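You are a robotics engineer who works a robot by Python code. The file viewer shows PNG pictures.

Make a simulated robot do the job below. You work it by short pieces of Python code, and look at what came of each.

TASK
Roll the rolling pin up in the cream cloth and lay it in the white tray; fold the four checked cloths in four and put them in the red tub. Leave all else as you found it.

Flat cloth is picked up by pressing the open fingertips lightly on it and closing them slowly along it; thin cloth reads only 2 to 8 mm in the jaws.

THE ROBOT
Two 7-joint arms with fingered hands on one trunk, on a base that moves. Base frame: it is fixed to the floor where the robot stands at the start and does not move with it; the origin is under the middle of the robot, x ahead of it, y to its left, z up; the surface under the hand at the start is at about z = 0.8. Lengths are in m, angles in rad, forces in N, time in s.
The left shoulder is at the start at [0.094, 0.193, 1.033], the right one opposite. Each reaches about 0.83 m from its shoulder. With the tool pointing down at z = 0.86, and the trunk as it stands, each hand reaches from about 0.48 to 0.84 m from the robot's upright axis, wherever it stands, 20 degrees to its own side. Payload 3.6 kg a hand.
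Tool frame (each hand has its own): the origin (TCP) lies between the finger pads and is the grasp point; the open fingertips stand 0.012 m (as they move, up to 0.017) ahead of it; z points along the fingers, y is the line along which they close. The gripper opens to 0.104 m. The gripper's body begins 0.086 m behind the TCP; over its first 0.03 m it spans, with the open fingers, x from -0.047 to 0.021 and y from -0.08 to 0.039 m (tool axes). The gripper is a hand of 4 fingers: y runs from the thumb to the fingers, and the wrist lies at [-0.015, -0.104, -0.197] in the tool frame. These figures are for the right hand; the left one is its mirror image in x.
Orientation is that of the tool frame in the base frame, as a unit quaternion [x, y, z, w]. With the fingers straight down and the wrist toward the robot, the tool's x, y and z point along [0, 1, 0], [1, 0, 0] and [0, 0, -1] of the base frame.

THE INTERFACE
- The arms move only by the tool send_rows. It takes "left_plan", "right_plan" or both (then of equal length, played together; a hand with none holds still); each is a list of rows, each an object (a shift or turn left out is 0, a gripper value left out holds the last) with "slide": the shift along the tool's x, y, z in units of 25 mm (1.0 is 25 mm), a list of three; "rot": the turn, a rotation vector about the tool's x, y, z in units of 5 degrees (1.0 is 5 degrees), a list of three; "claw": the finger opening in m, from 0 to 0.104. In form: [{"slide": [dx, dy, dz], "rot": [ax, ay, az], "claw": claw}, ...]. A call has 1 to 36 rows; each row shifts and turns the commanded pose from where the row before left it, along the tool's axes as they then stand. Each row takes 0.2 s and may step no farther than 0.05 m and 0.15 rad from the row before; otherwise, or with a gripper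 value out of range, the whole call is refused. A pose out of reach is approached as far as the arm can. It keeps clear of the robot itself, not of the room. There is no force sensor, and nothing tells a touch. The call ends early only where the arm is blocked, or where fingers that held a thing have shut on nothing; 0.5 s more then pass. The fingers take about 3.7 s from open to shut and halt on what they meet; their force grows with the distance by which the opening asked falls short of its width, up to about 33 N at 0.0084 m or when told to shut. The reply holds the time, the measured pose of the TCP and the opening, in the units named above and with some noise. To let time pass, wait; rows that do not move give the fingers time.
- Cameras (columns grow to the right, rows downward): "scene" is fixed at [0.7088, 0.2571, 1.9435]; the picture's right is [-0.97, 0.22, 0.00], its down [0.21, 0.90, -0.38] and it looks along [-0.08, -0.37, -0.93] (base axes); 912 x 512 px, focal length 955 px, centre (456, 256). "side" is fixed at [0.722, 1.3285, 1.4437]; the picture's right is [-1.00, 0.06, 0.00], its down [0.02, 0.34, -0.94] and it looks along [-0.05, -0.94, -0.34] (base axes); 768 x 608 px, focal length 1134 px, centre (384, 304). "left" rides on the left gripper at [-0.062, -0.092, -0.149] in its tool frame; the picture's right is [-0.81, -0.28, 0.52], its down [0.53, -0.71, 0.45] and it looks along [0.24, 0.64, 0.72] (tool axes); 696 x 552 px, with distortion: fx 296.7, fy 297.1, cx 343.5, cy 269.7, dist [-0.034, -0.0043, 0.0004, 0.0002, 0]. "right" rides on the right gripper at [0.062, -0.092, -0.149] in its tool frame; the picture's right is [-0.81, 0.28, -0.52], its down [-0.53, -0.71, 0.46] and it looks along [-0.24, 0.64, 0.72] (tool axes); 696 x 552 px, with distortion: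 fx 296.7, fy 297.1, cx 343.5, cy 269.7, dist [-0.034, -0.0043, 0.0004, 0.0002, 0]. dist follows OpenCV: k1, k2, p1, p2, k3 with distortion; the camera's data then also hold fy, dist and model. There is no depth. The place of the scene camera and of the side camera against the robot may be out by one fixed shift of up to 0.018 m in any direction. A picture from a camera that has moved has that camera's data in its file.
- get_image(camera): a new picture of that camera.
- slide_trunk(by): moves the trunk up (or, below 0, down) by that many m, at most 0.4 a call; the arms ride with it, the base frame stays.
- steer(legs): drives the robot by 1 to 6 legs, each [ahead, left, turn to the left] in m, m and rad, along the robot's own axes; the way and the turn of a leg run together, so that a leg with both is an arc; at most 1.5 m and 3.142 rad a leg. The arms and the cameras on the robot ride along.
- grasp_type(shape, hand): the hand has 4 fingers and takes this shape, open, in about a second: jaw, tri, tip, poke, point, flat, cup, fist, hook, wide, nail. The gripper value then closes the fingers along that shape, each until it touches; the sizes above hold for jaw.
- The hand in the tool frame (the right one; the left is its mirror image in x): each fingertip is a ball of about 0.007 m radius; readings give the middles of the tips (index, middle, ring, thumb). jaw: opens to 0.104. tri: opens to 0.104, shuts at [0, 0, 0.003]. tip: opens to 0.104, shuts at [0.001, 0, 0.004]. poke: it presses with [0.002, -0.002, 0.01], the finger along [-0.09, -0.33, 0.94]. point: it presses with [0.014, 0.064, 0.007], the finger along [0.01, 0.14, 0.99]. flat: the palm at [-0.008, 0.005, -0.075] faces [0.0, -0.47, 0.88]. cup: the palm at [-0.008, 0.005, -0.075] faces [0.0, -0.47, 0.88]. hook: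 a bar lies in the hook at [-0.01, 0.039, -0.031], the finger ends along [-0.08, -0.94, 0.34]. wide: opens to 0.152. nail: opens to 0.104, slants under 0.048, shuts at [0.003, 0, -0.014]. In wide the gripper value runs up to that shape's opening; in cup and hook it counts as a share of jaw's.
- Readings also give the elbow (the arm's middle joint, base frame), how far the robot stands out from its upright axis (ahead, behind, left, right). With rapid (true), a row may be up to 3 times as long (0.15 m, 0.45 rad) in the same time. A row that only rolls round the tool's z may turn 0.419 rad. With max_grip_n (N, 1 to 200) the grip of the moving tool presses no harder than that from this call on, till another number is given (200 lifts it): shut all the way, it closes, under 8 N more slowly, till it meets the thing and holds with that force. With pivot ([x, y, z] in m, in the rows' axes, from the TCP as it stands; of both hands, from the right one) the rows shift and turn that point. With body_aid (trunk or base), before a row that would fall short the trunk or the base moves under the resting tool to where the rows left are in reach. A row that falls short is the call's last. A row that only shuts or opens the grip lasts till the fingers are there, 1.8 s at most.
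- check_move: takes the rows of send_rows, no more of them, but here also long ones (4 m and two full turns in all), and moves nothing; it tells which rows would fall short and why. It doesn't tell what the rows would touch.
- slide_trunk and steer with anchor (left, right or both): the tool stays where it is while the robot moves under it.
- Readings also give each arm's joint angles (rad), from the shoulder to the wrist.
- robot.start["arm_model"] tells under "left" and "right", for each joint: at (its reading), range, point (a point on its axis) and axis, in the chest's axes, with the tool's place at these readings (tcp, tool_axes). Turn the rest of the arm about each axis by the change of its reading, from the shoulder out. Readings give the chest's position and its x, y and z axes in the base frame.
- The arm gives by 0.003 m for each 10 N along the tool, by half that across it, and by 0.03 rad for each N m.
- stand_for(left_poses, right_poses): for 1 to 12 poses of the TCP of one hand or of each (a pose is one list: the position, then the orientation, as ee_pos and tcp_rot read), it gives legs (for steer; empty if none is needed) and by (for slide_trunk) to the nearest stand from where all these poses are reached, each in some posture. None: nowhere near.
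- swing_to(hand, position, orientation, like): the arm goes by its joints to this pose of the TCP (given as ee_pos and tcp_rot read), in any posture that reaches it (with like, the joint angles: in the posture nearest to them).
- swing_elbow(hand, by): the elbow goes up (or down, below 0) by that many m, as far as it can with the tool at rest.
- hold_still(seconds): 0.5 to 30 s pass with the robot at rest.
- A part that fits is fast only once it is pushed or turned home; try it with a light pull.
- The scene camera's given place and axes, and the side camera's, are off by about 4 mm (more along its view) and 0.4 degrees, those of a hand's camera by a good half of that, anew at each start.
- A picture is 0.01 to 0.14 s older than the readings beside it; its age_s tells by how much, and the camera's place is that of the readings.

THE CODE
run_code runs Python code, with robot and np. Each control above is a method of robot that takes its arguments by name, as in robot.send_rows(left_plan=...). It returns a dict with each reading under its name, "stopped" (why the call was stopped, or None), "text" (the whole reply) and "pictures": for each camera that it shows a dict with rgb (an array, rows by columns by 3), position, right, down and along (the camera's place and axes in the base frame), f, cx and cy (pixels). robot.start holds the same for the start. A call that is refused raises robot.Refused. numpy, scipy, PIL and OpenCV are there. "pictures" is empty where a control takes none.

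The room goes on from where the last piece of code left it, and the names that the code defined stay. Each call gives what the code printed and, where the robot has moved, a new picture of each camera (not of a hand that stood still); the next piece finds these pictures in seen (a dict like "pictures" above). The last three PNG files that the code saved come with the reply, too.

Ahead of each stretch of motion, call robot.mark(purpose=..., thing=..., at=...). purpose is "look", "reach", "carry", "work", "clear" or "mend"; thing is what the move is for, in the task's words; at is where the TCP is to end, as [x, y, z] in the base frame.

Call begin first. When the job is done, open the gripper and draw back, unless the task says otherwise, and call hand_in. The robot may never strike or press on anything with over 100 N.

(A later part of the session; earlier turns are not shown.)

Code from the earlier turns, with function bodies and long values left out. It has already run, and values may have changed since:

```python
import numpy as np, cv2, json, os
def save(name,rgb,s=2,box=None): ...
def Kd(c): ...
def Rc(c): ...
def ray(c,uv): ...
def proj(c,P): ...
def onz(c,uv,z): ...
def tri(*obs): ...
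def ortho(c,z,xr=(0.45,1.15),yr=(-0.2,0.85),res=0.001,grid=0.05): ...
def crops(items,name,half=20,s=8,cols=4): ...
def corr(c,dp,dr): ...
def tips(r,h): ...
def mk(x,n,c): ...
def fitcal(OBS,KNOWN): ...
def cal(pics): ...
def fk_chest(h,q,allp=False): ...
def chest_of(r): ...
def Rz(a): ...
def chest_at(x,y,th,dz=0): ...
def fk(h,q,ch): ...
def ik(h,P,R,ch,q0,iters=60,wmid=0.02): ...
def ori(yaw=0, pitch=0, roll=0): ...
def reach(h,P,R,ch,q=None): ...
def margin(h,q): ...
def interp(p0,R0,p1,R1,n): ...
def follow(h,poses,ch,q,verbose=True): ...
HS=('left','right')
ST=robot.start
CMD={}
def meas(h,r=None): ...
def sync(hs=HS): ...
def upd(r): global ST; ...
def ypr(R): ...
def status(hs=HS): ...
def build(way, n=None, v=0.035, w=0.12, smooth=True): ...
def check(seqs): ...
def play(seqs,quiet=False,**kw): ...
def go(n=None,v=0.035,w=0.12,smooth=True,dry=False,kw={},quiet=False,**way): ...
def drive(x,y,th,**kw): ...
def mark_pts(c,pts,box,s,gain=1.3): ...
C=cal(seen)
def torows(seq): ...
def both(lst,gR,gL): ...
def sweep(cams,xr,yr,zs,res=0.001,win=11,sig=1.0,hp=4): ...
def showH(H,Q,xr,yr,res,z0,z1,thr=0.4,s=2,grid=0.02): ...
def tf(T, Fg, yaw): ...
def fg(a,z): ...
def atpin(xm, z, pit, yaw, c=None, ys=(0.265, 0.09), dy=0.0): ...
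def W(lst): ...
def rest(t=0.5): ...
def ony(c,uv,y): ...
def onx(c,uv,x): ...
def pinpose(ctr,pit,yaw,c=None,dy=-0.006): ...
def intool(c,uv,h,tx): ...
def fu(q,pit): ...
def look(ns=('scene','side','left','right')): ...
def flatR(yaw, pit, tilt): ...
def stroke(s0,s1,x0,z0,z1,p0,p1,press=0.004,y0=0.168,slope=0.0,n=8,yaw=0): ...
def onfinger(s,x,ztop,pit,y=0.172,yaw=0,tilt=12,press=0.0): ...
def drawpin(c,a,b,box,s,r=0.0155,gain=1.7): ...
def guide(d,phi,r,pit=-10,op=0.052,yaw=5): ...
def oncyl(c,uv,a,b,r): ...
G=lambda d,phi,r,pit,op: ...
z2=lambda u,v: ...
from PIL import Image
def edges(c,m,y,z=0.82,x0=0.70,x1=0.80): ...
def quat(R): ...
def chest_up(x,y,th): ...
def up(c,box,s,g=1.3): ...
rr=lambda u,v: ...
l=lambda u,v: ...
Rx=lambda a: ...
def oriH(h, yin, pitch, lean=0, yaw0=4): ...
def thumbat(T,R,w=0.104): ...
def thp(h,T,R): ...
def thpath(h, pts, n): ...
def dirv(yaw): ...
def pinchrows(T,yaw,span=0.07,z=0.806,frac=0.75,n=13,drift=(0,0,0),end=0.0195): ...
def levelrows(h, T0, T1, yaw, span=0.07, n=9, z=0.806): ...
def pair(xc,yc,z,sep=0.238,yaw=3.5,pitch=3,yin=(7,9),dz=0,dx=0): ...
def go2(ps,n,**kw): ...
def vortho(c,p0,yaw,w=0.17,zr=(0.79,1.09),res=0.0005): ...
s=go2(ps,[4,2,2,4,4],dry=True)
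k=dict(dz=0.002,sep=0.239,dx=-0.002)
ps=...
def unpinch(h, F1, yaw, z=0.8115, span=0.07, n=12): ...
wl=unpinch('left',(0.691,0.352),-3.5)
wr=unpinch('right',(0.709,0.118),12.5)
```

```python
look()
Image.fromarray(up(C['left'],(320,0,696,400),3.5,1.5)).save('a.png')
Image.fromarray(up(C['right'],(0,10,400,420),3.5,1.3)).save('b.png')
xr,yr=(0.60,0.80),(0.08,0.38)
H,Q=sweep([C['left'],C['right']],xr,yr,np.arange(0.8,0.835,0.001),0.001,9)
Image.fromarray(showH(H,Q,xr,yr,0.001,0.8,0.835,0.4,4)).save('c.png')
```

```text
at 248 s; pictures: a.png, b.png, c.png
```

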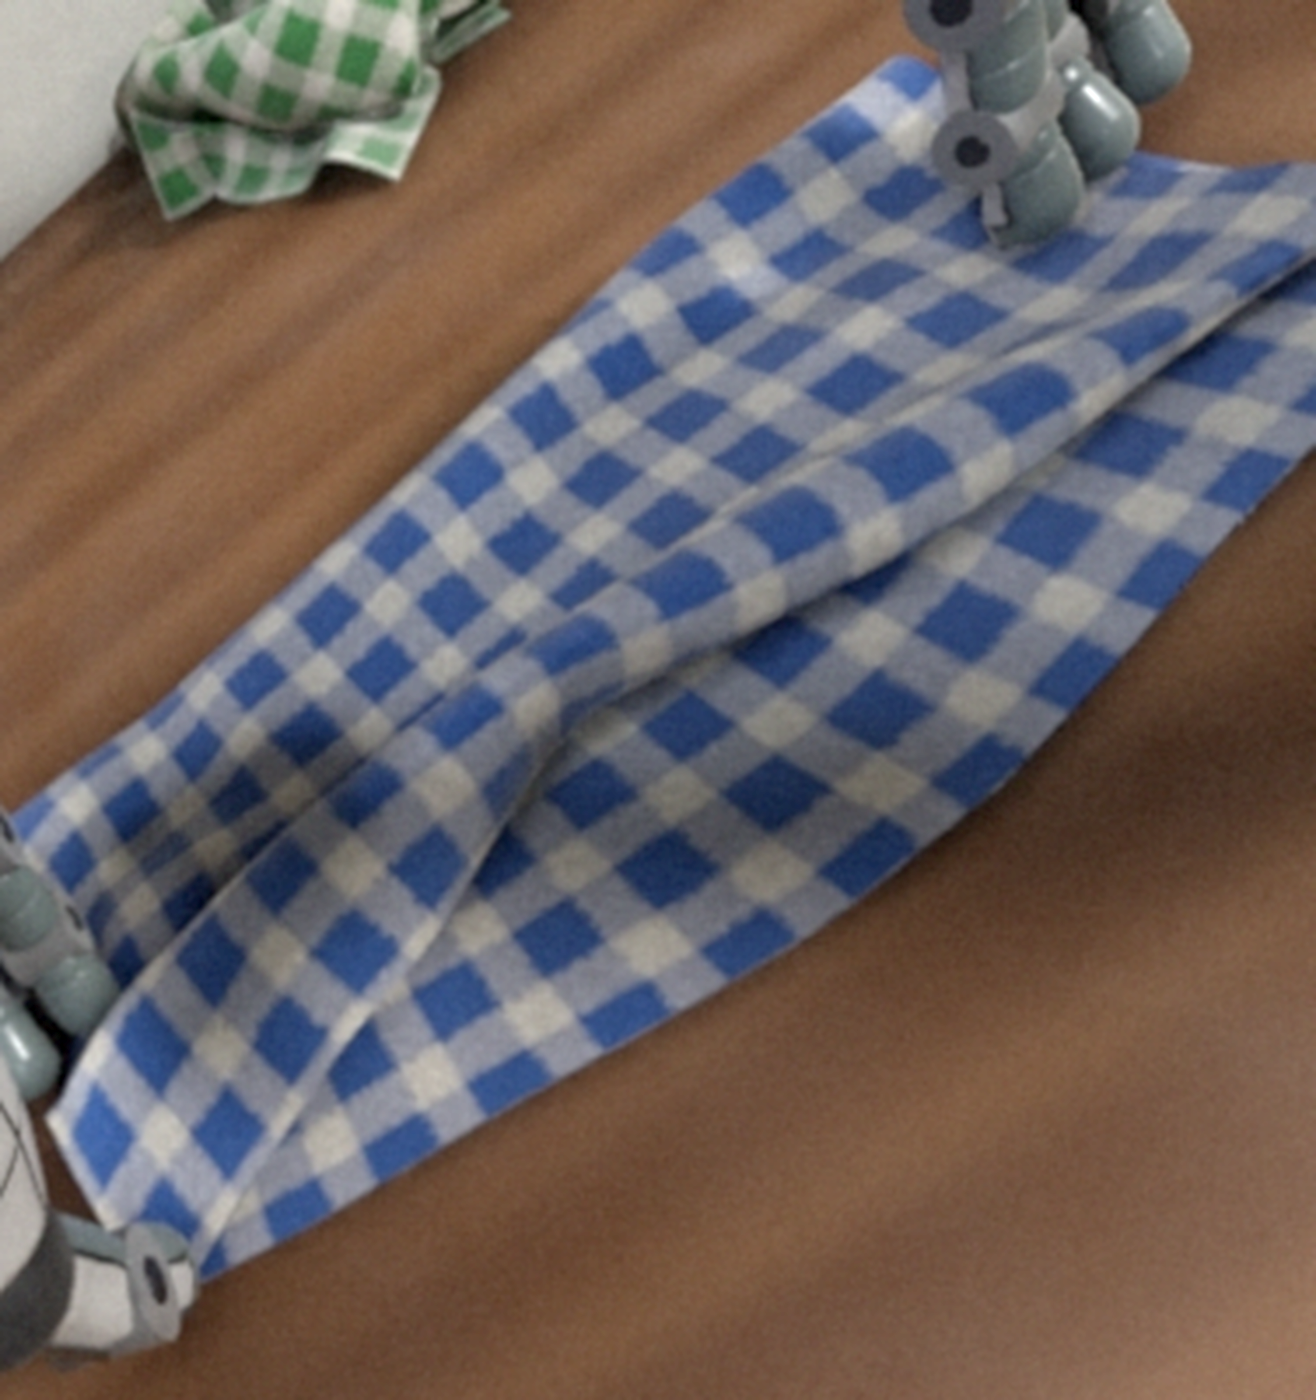

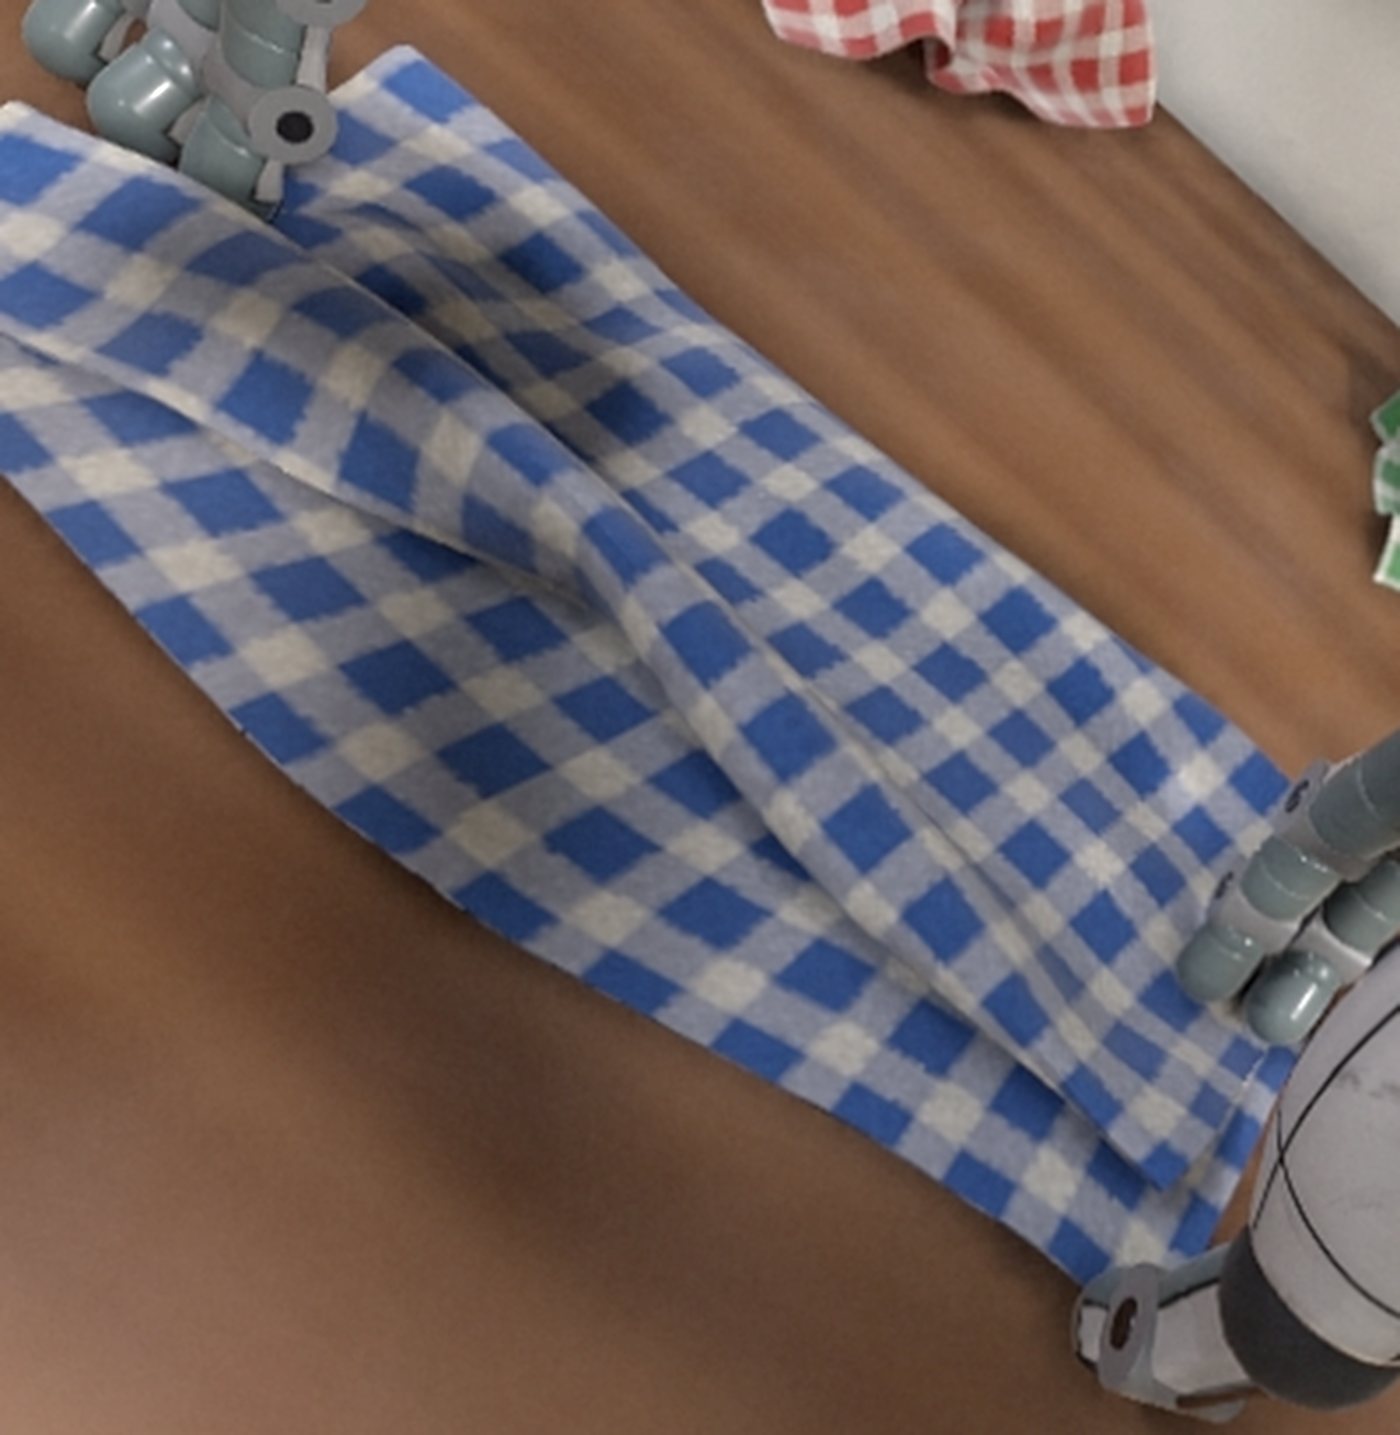

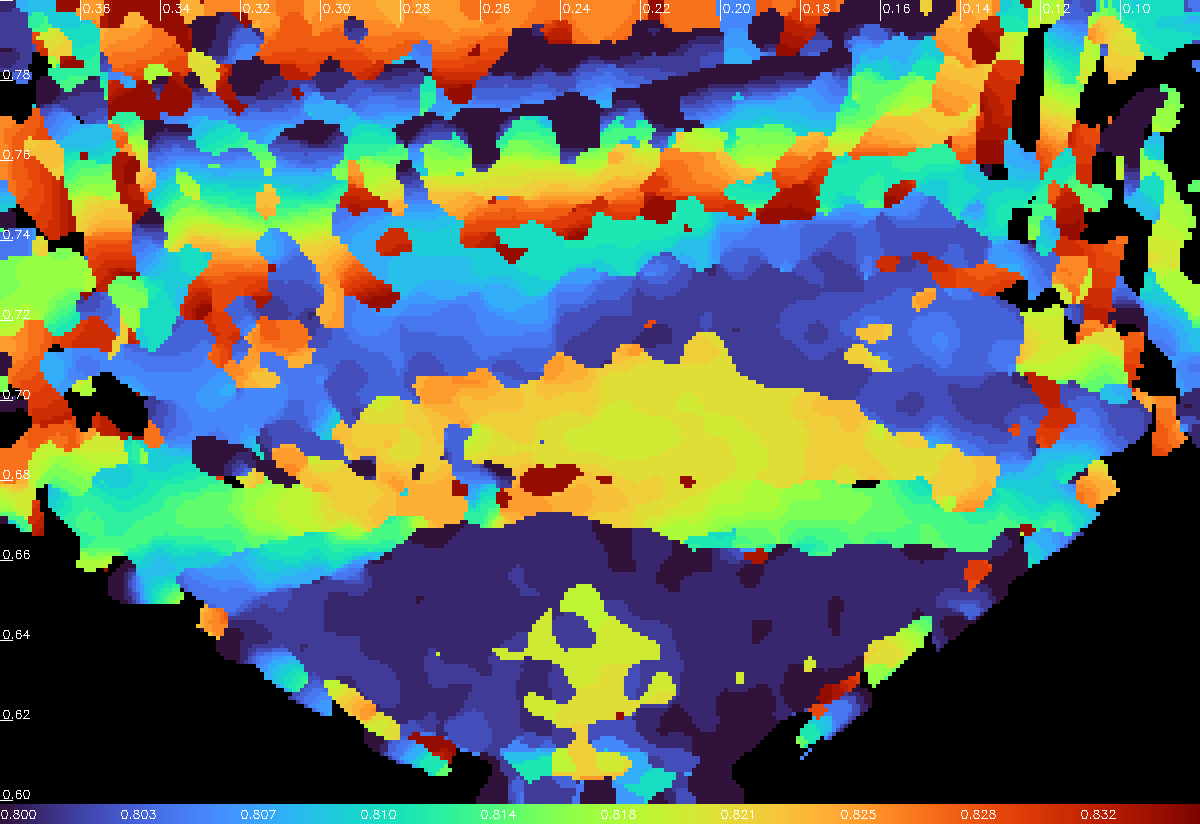

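```python
robot.mark(purpose='mend',thing='blue checked cloth, tucked hem',at=[0.66,0.125,0.85])
yw=11;f=dirv(yw)
Fg=np.array([0.712,0.134,0.8105]);T=Fg-f*0.066;T[2]=0.8135
w=[tf([0.640,0.106,0.822],[0.707,0.12,0.822],12.5),tf(T+[0,0,0.008],Fg+[0,0,0.01],yw),tf(T,Fg,yw)]
nn=[2,2,2]
for i in range(1,12):
    t=i/11;sp=0.066+(0.0195-0.066)*t;F_=Fg-f*0.008*t;T_=F_-f*sp;T_[2]=0.8135-0.002*t
    w.append(tf(T_,F_,yw));nn.append(1)
p,R,_=w[-1];w+=[(p,R,0.0),(p,R,0.0)];nn+=[1,1]
go(right=w,n=nn,smooth=False); print(ST['right_fingertips'])
go(right=[(p+[-0.002,0,0.012],ori(yw,0)),(p+[-0.012,0,0.034],ori(yw,4))],n=[2,2]); print(ST['right_fingertips'])
look()
Image.fromarray(up(C['left'],(320,0,696,400),3,1.5)).save('a.png')
Image.fromarray(up(C['right'],(0,40,400,460),3,1.3)).save('b.png')
Image.fromarray(up(C['side'],(220,380,460,608),5,1.3)).save('c.png')
```

```text
rows 19
t=252.7 stopped=None base=[0.1168, 0.2505, 0.055]
  right [0.6932 0.1321 0.8131] ypr [11.3 -0.2  0.1] meas-cmd mm [-1.4  1.5 -1.4] deg [0.1 0.2 0.3] w 0.0066 q [ 2.18  0.92 -1.62  1.99 -2.16  1.17 -2.07] elb [0.448, -0.152, 1.027]
[[0.0071, 0.0127, 0.004], [-0.0114, 0.0084, 0.0017], [-0.0273, 0.0071, -0.0006], [0.0038, 0.0036, -0.0025]]
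rows 4
t=254.0 stopped=None base=[0.1168, 0.2505, 0.055]
  right [0.6817 0.1315 0.8475] ypr [11.3  3.5  0.1] meas-cmd mm [-0.9  0.9 -1. ] deg [-0.   0.5  0.3] w 0.0029 q [ 2.26  0.96 -1.61  2.1  -2.17  1.2  -2.02] elb [0.437, -0.163, 1.041]
[[0.0071, 0.0127, 0.004], [-0.0102, 0.0057, 0.0021], [-0.026, 0.005, -0.0001], [0.0022, 0.0029, -0.0018]]
at 254 s; pictures: scene, right, side, a.png, b.png, c.png
```

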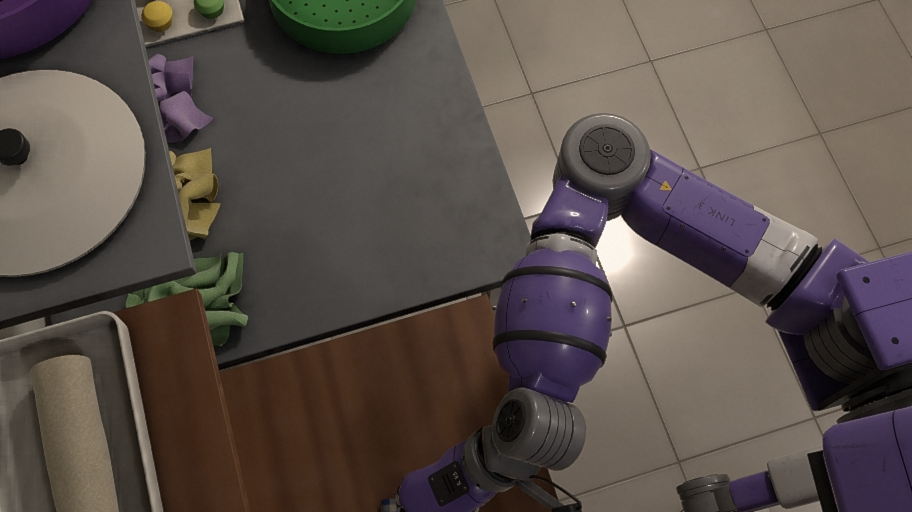

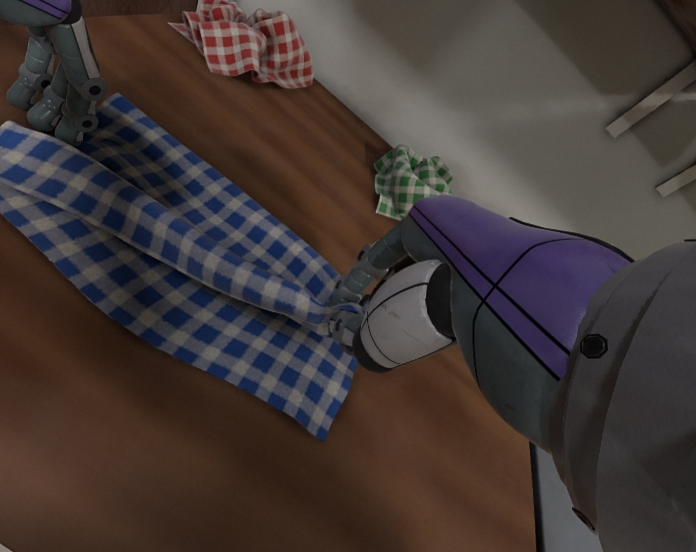

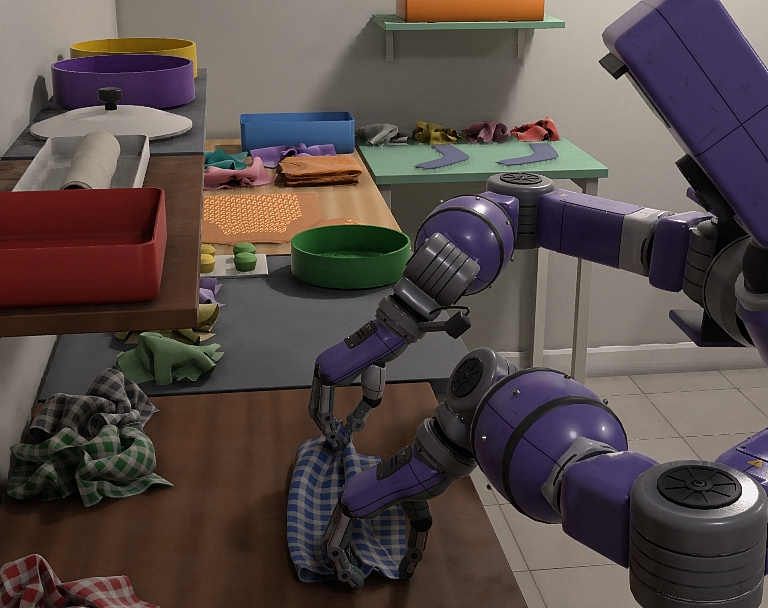

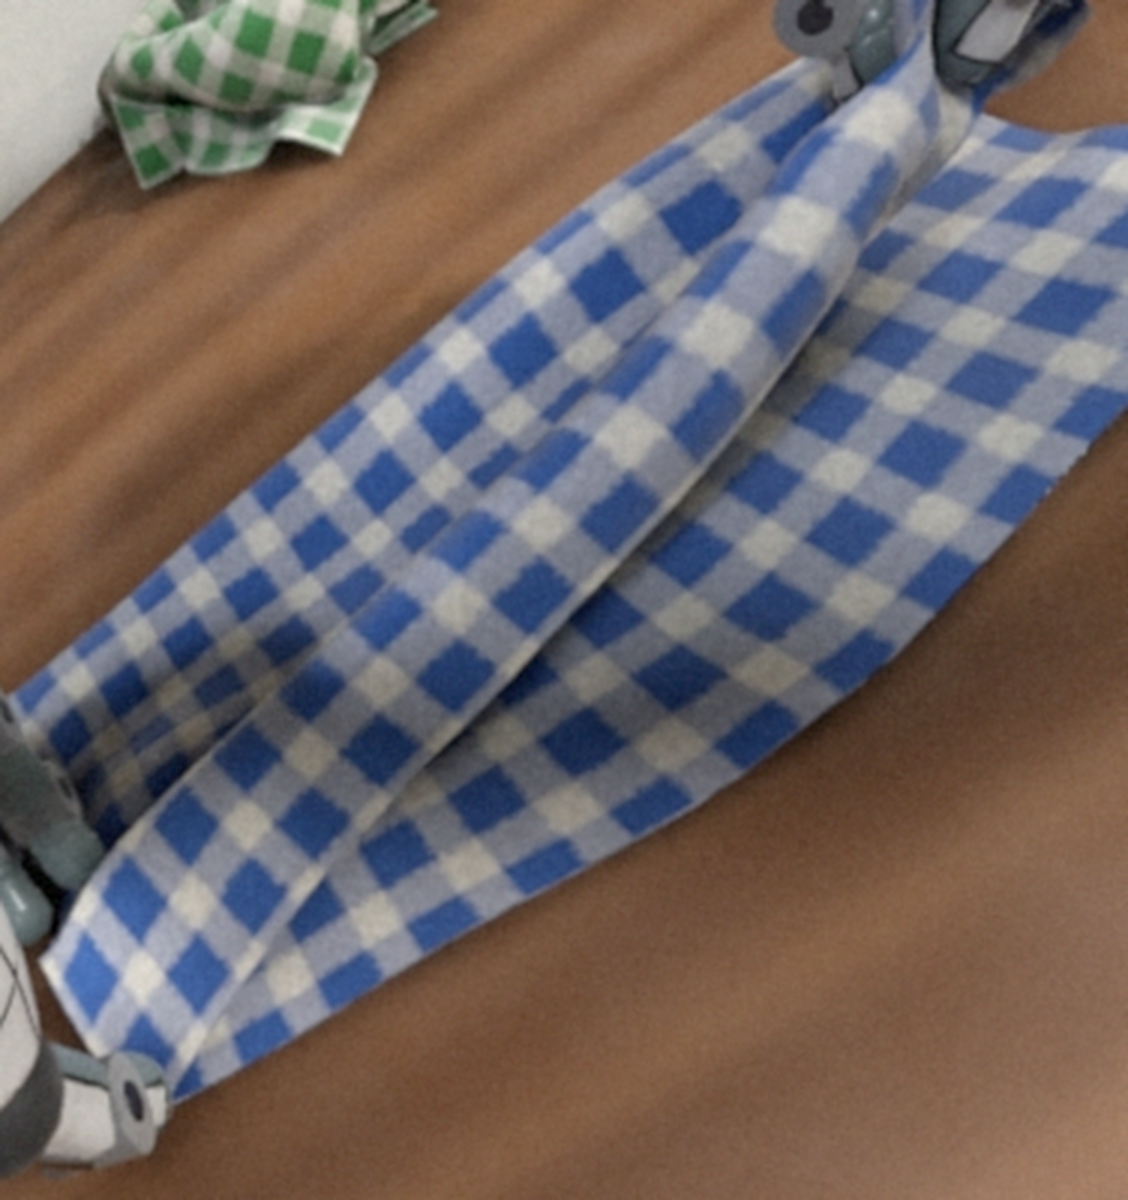

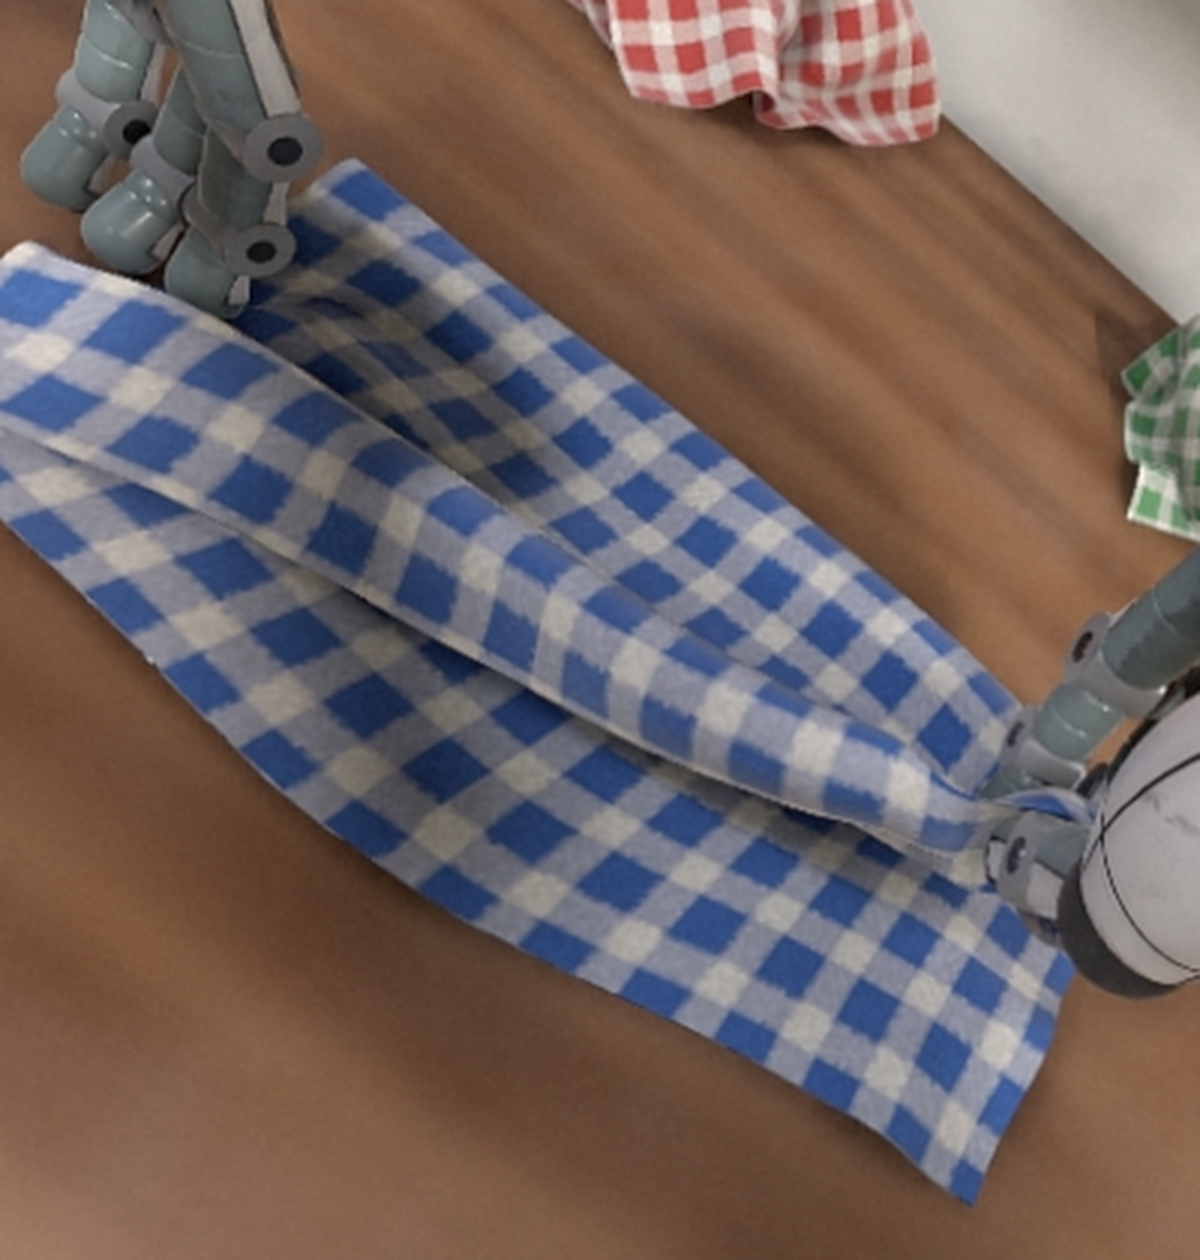

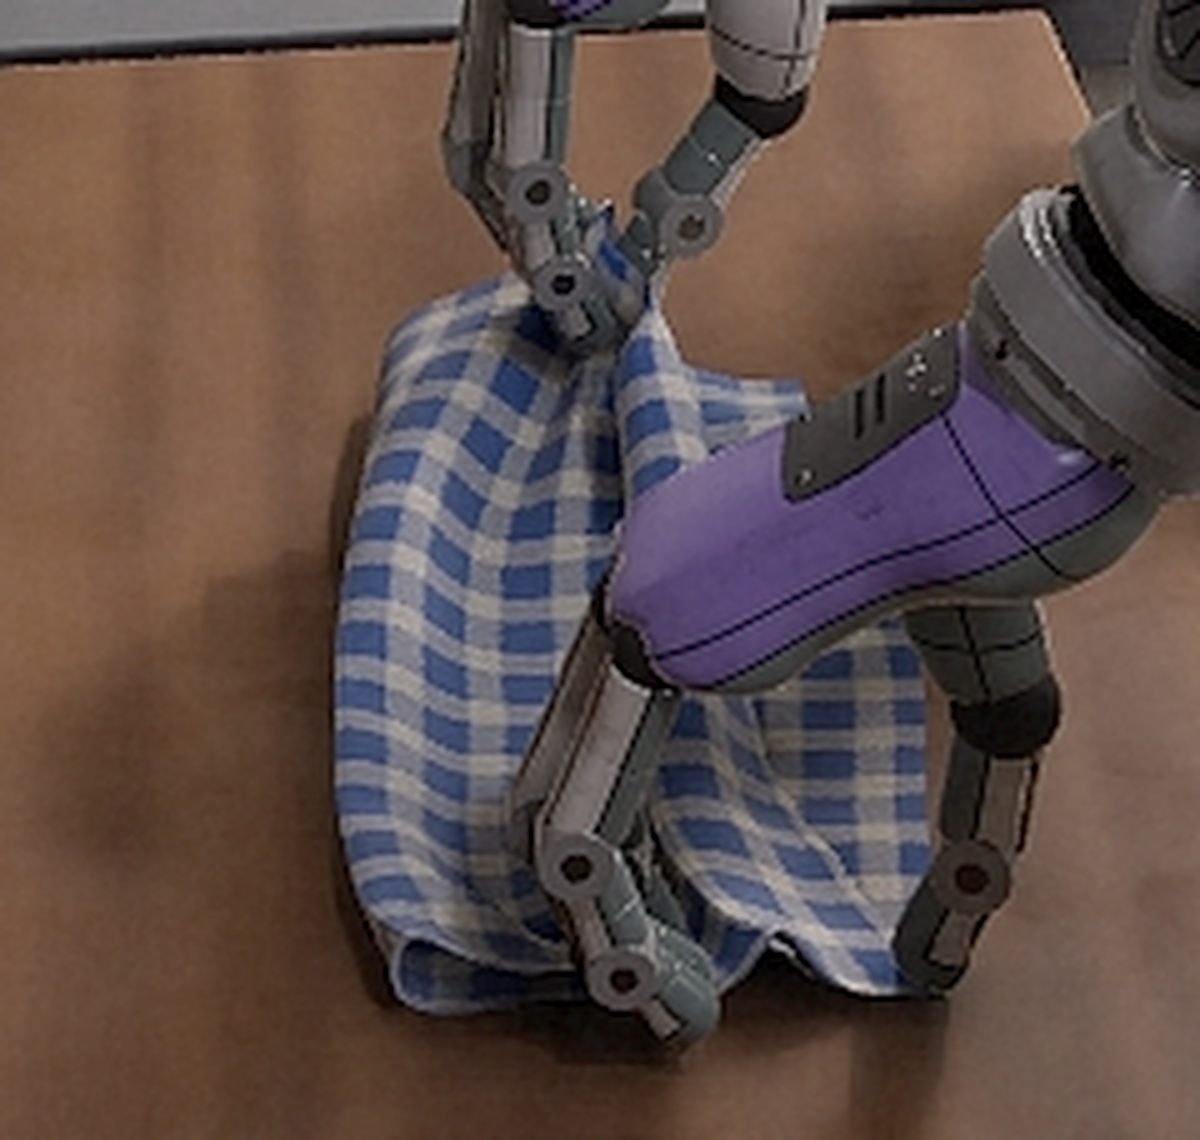

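```python
go(right=[((0.652,0.127,0.843),ori(10,5)),((0.641,0.125,0.829),ori(9,4)),((0.647,0.126,0.816),ori(9,2))],n=[3,2,3])
look()
Image.fromarray(up(C['left'],(320,0,696,400),3,1.5)).save('a.png')
Image.fromarray(up(C['right'],(0,40,420,460),3,1.3)).save('b.png')
Image.fromarray(np.hstack([ortho(C[n],0.804,(0.58,0.82),(0.04,0.44),0.0006,0.02) for n in ['left','right']])).save('c.png')
print(tips(ST,'right').round(4))
```

```text
rows 8
t=256.0 stopped=None base=[0.1167, 0.2505, 0.055]
  right [0.6462 0.1272 0.8149] ypr [9.4 2.1 0.4] meas-cmd mm [-0.8  1.2 -1.1] deg [0.4 0.  0.4] w 0.0022 q [ 2.18  1.01 -1.63  2.22 -2.26  1.24 -1.9 ] elb [0.426, -0.173, 1.026]
[[0.6586 0.1351 0.8101]
 [0.653  0.1159 0.8126]
 [0.6552 0.1013 0.8147]
 [0.6485 0.1297 0.8157]]
at 256 s; pictures: scene, right, side, a.png, b.png, c.png
```

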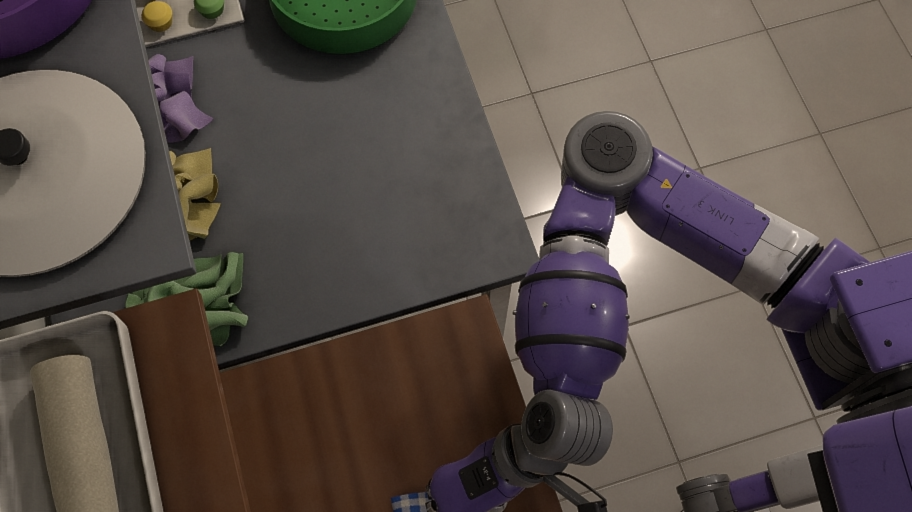

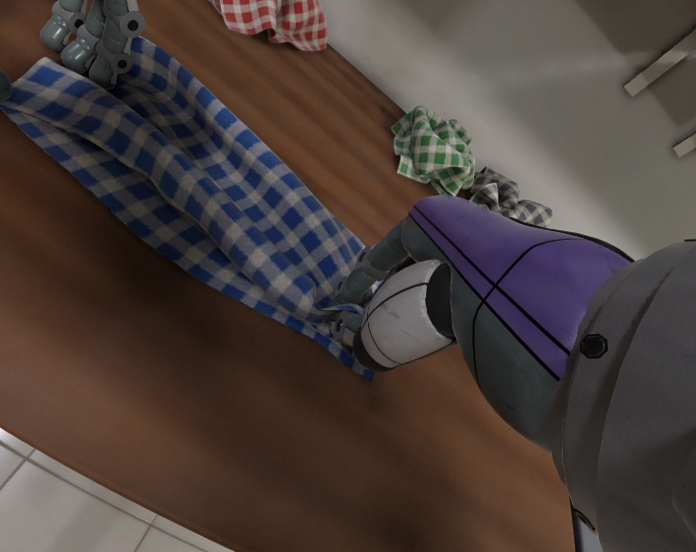

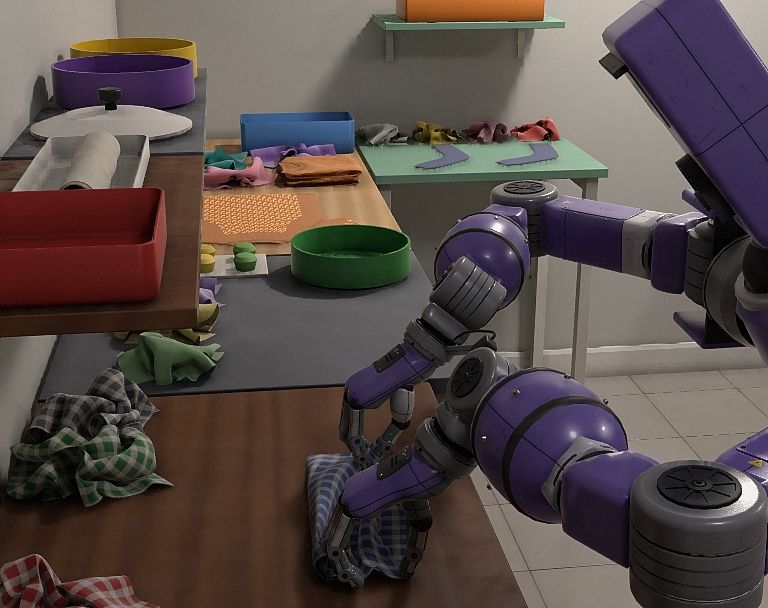

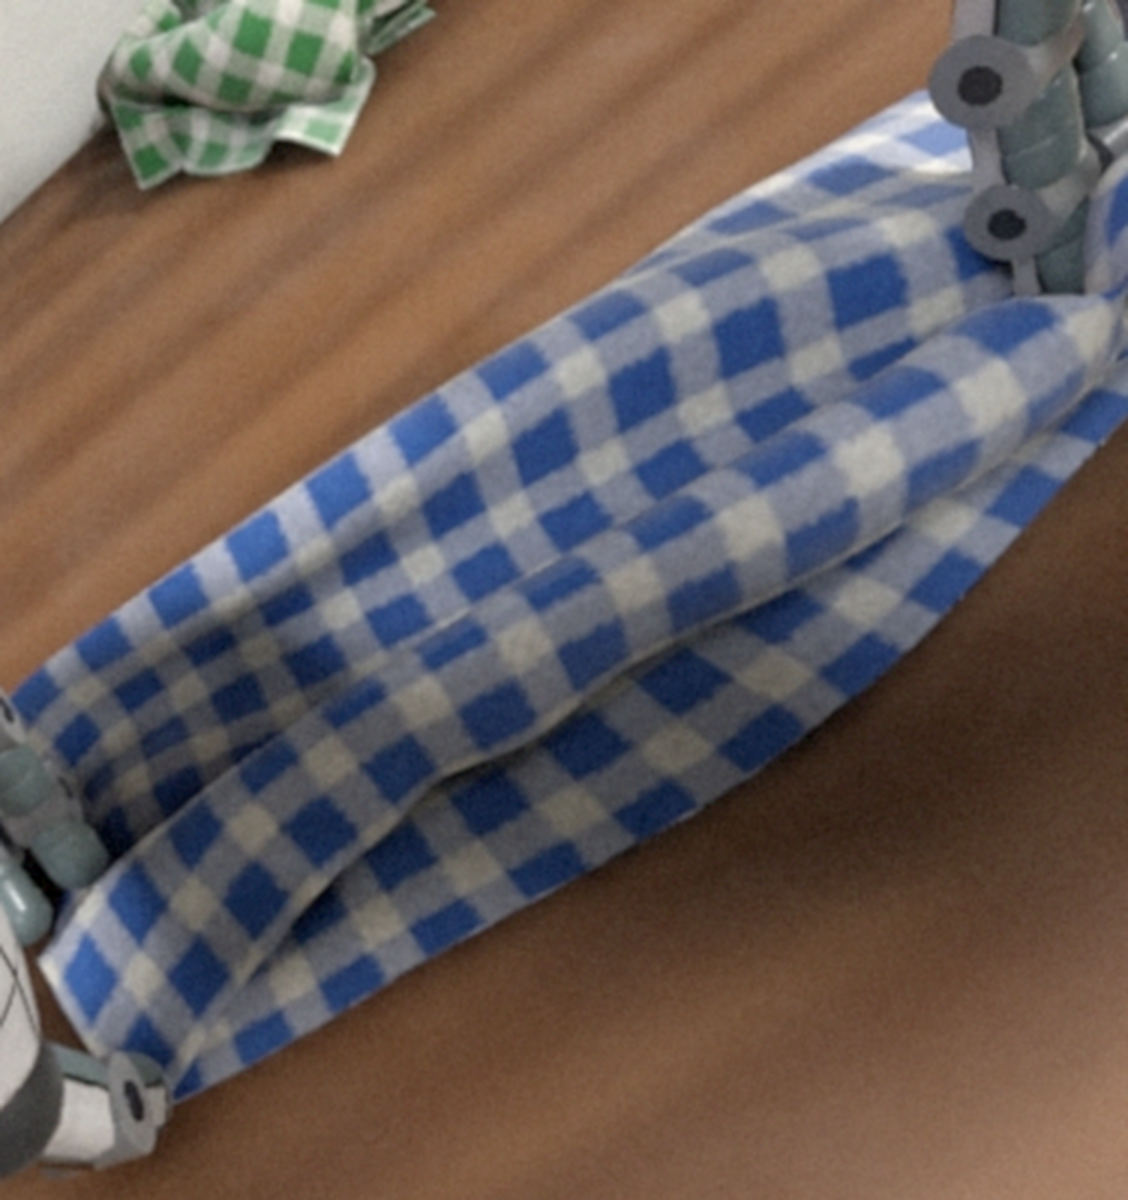

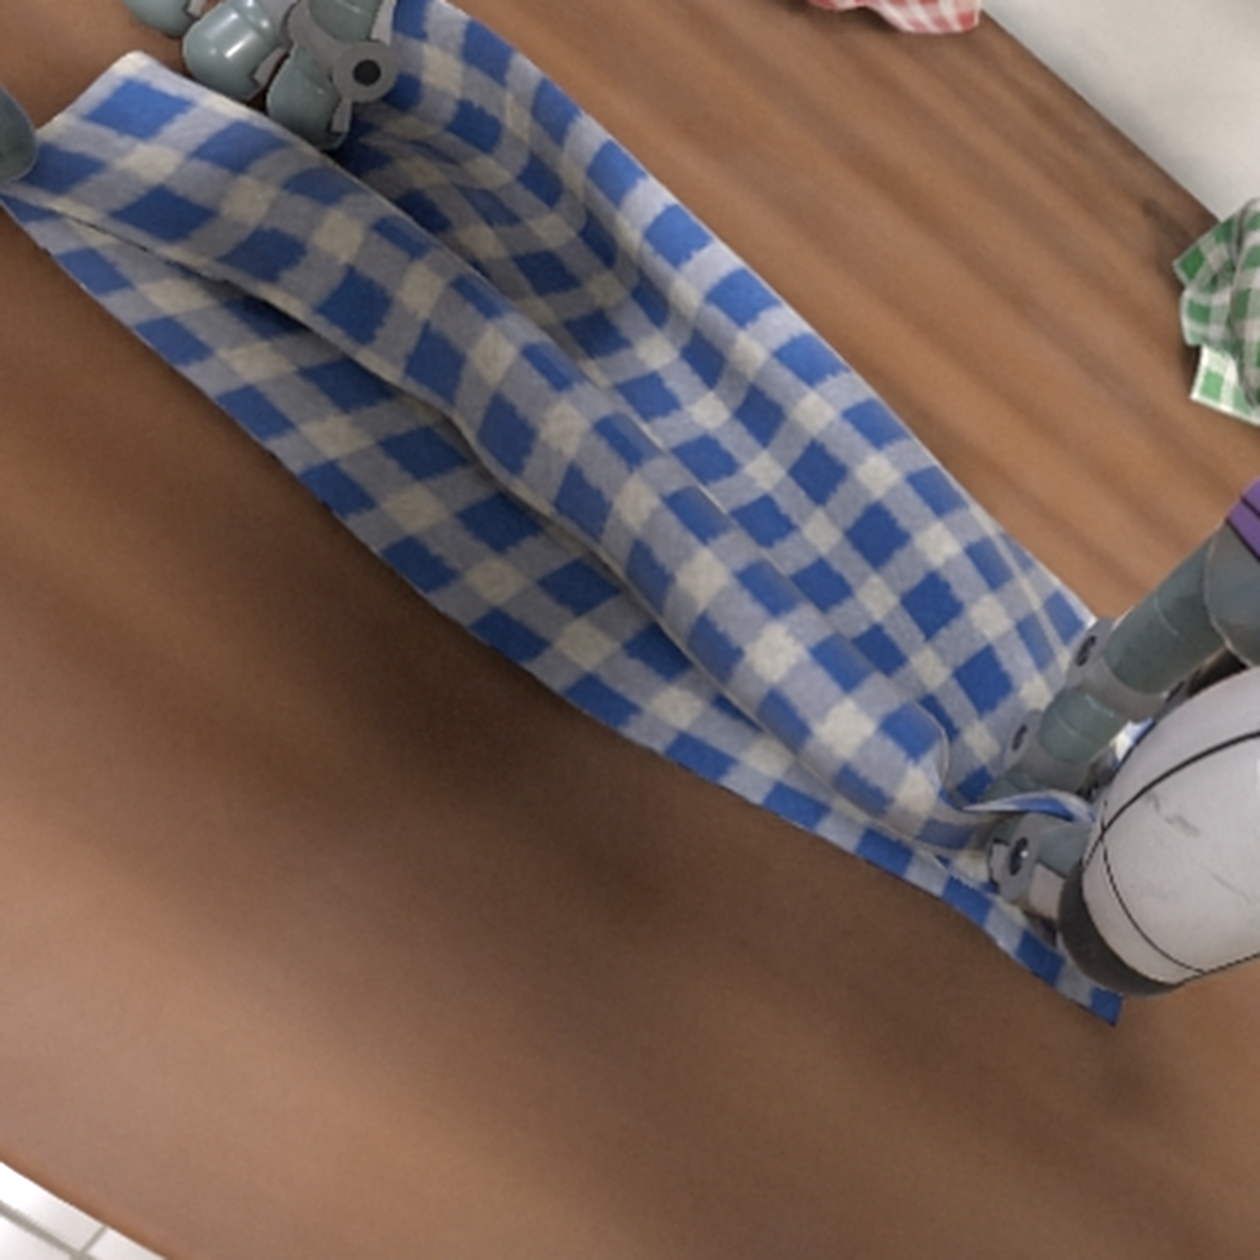

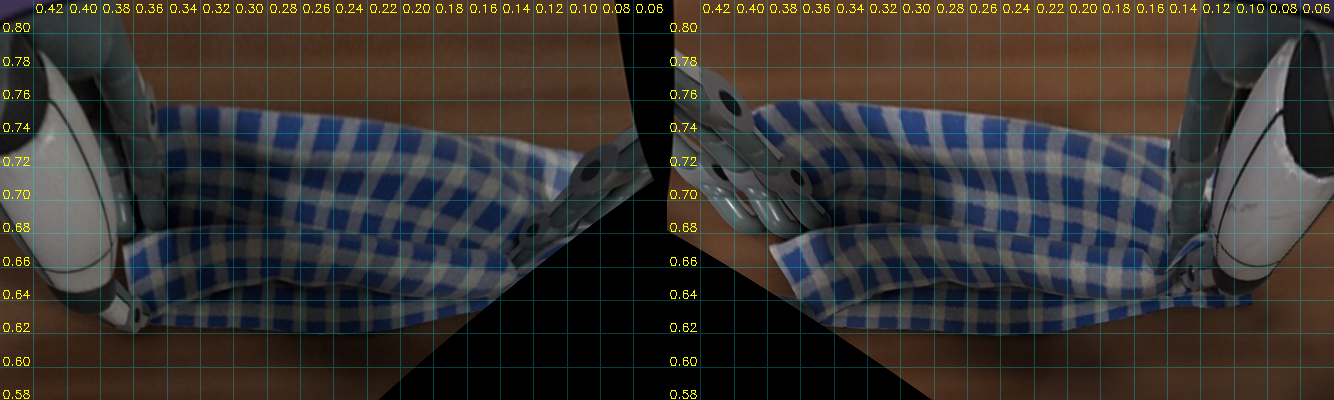

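```python
def smoothrows(T,yaw0,yaw1,s0,s1,n,zT=0.8095,zF=0.8105,T0=None):
    out=[]
    for i in range(1,n+1):
        t=i/n;yw=yaw0+(yaw1-yaw0)*t;f=dirv(yw);a=min(1,3*t)
        T_=np.array([T[0],T[1],zT]) if T0 is None else np.array(T0)*(1-a)+a*np.array([T[0],T[1],zT])
        F_=T_+f*(s0+(s1-s0)*t);F_[2]=zF
        out.append(tf(T_,F_,yw))
    return out
wr=smoothrows((0.641,0.126),9,8,0.0195,0.082,14,T0=(0.639,0.125,0.8115))
wl=smoothrows((0.6225,0.356),-3.5,-6,0.07,0.088,14,zT=0.810,zF=0.8105)
go(left=wl,right=wr,n=[1]*14,smooth=False)
for h in HS: print(tips(ST,h).round(4))
look()
Image.fromarray(up(C['left'],(320,0,696,420),3,1.5)).save('a.png')
Image.fromarray(up(C['right'],(0,0,420,460),3,1.3)).save('b.png')
Image.fromarray(np.hstack([ortho(C[n],0.804,(0.58,0.82),(0.04,0.44),0.0006,0.02) for n in ['left','right']])).save('c.png')
```

```text
rows 14
t=259.3 stopped=None base=[0.1168, 0.2505, 0.055]
  left [0.6647 0.3523 0.8133] ypr [-6.2  1.1  0.4] meas-cmd mm [-1.5  0.9 -0.4] deg [ 0.4 -0.2 -0.2] w 0.0726 q [ 2.14  0.7  -1.58  2.03  0.88 -1.31  1.25] elb [0.445, 0.644, 1.016]
  right [0.68   0.133  0.8125] ypr [8.4 1.3 0.2] meas-cmd mm [-1.5  1.3 -1. ] deg [0.2 0.1 0.4] w 0.0697 q [ 2.17  0.93 -1.62  2.08 -2.23  1.22 -1.95] elb [0.445, -0.156, 1.024]
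[[0.7081 0.3415 0.8108]
 [0.7098 0.3583 0.8106]
 [0.7115 0.3756 0.8145]
 [0.6206 0.3574 0.8093]]
[[0.7189 0.145  0.8094]
 [0.725  0.1288 0.8101]
 [0.7243 0.1108 0.8133]
 [0.639  0.1272 0.8078]]
at 259 s; pictures: scene, right, left, side, a.png, b.png, c.png
```

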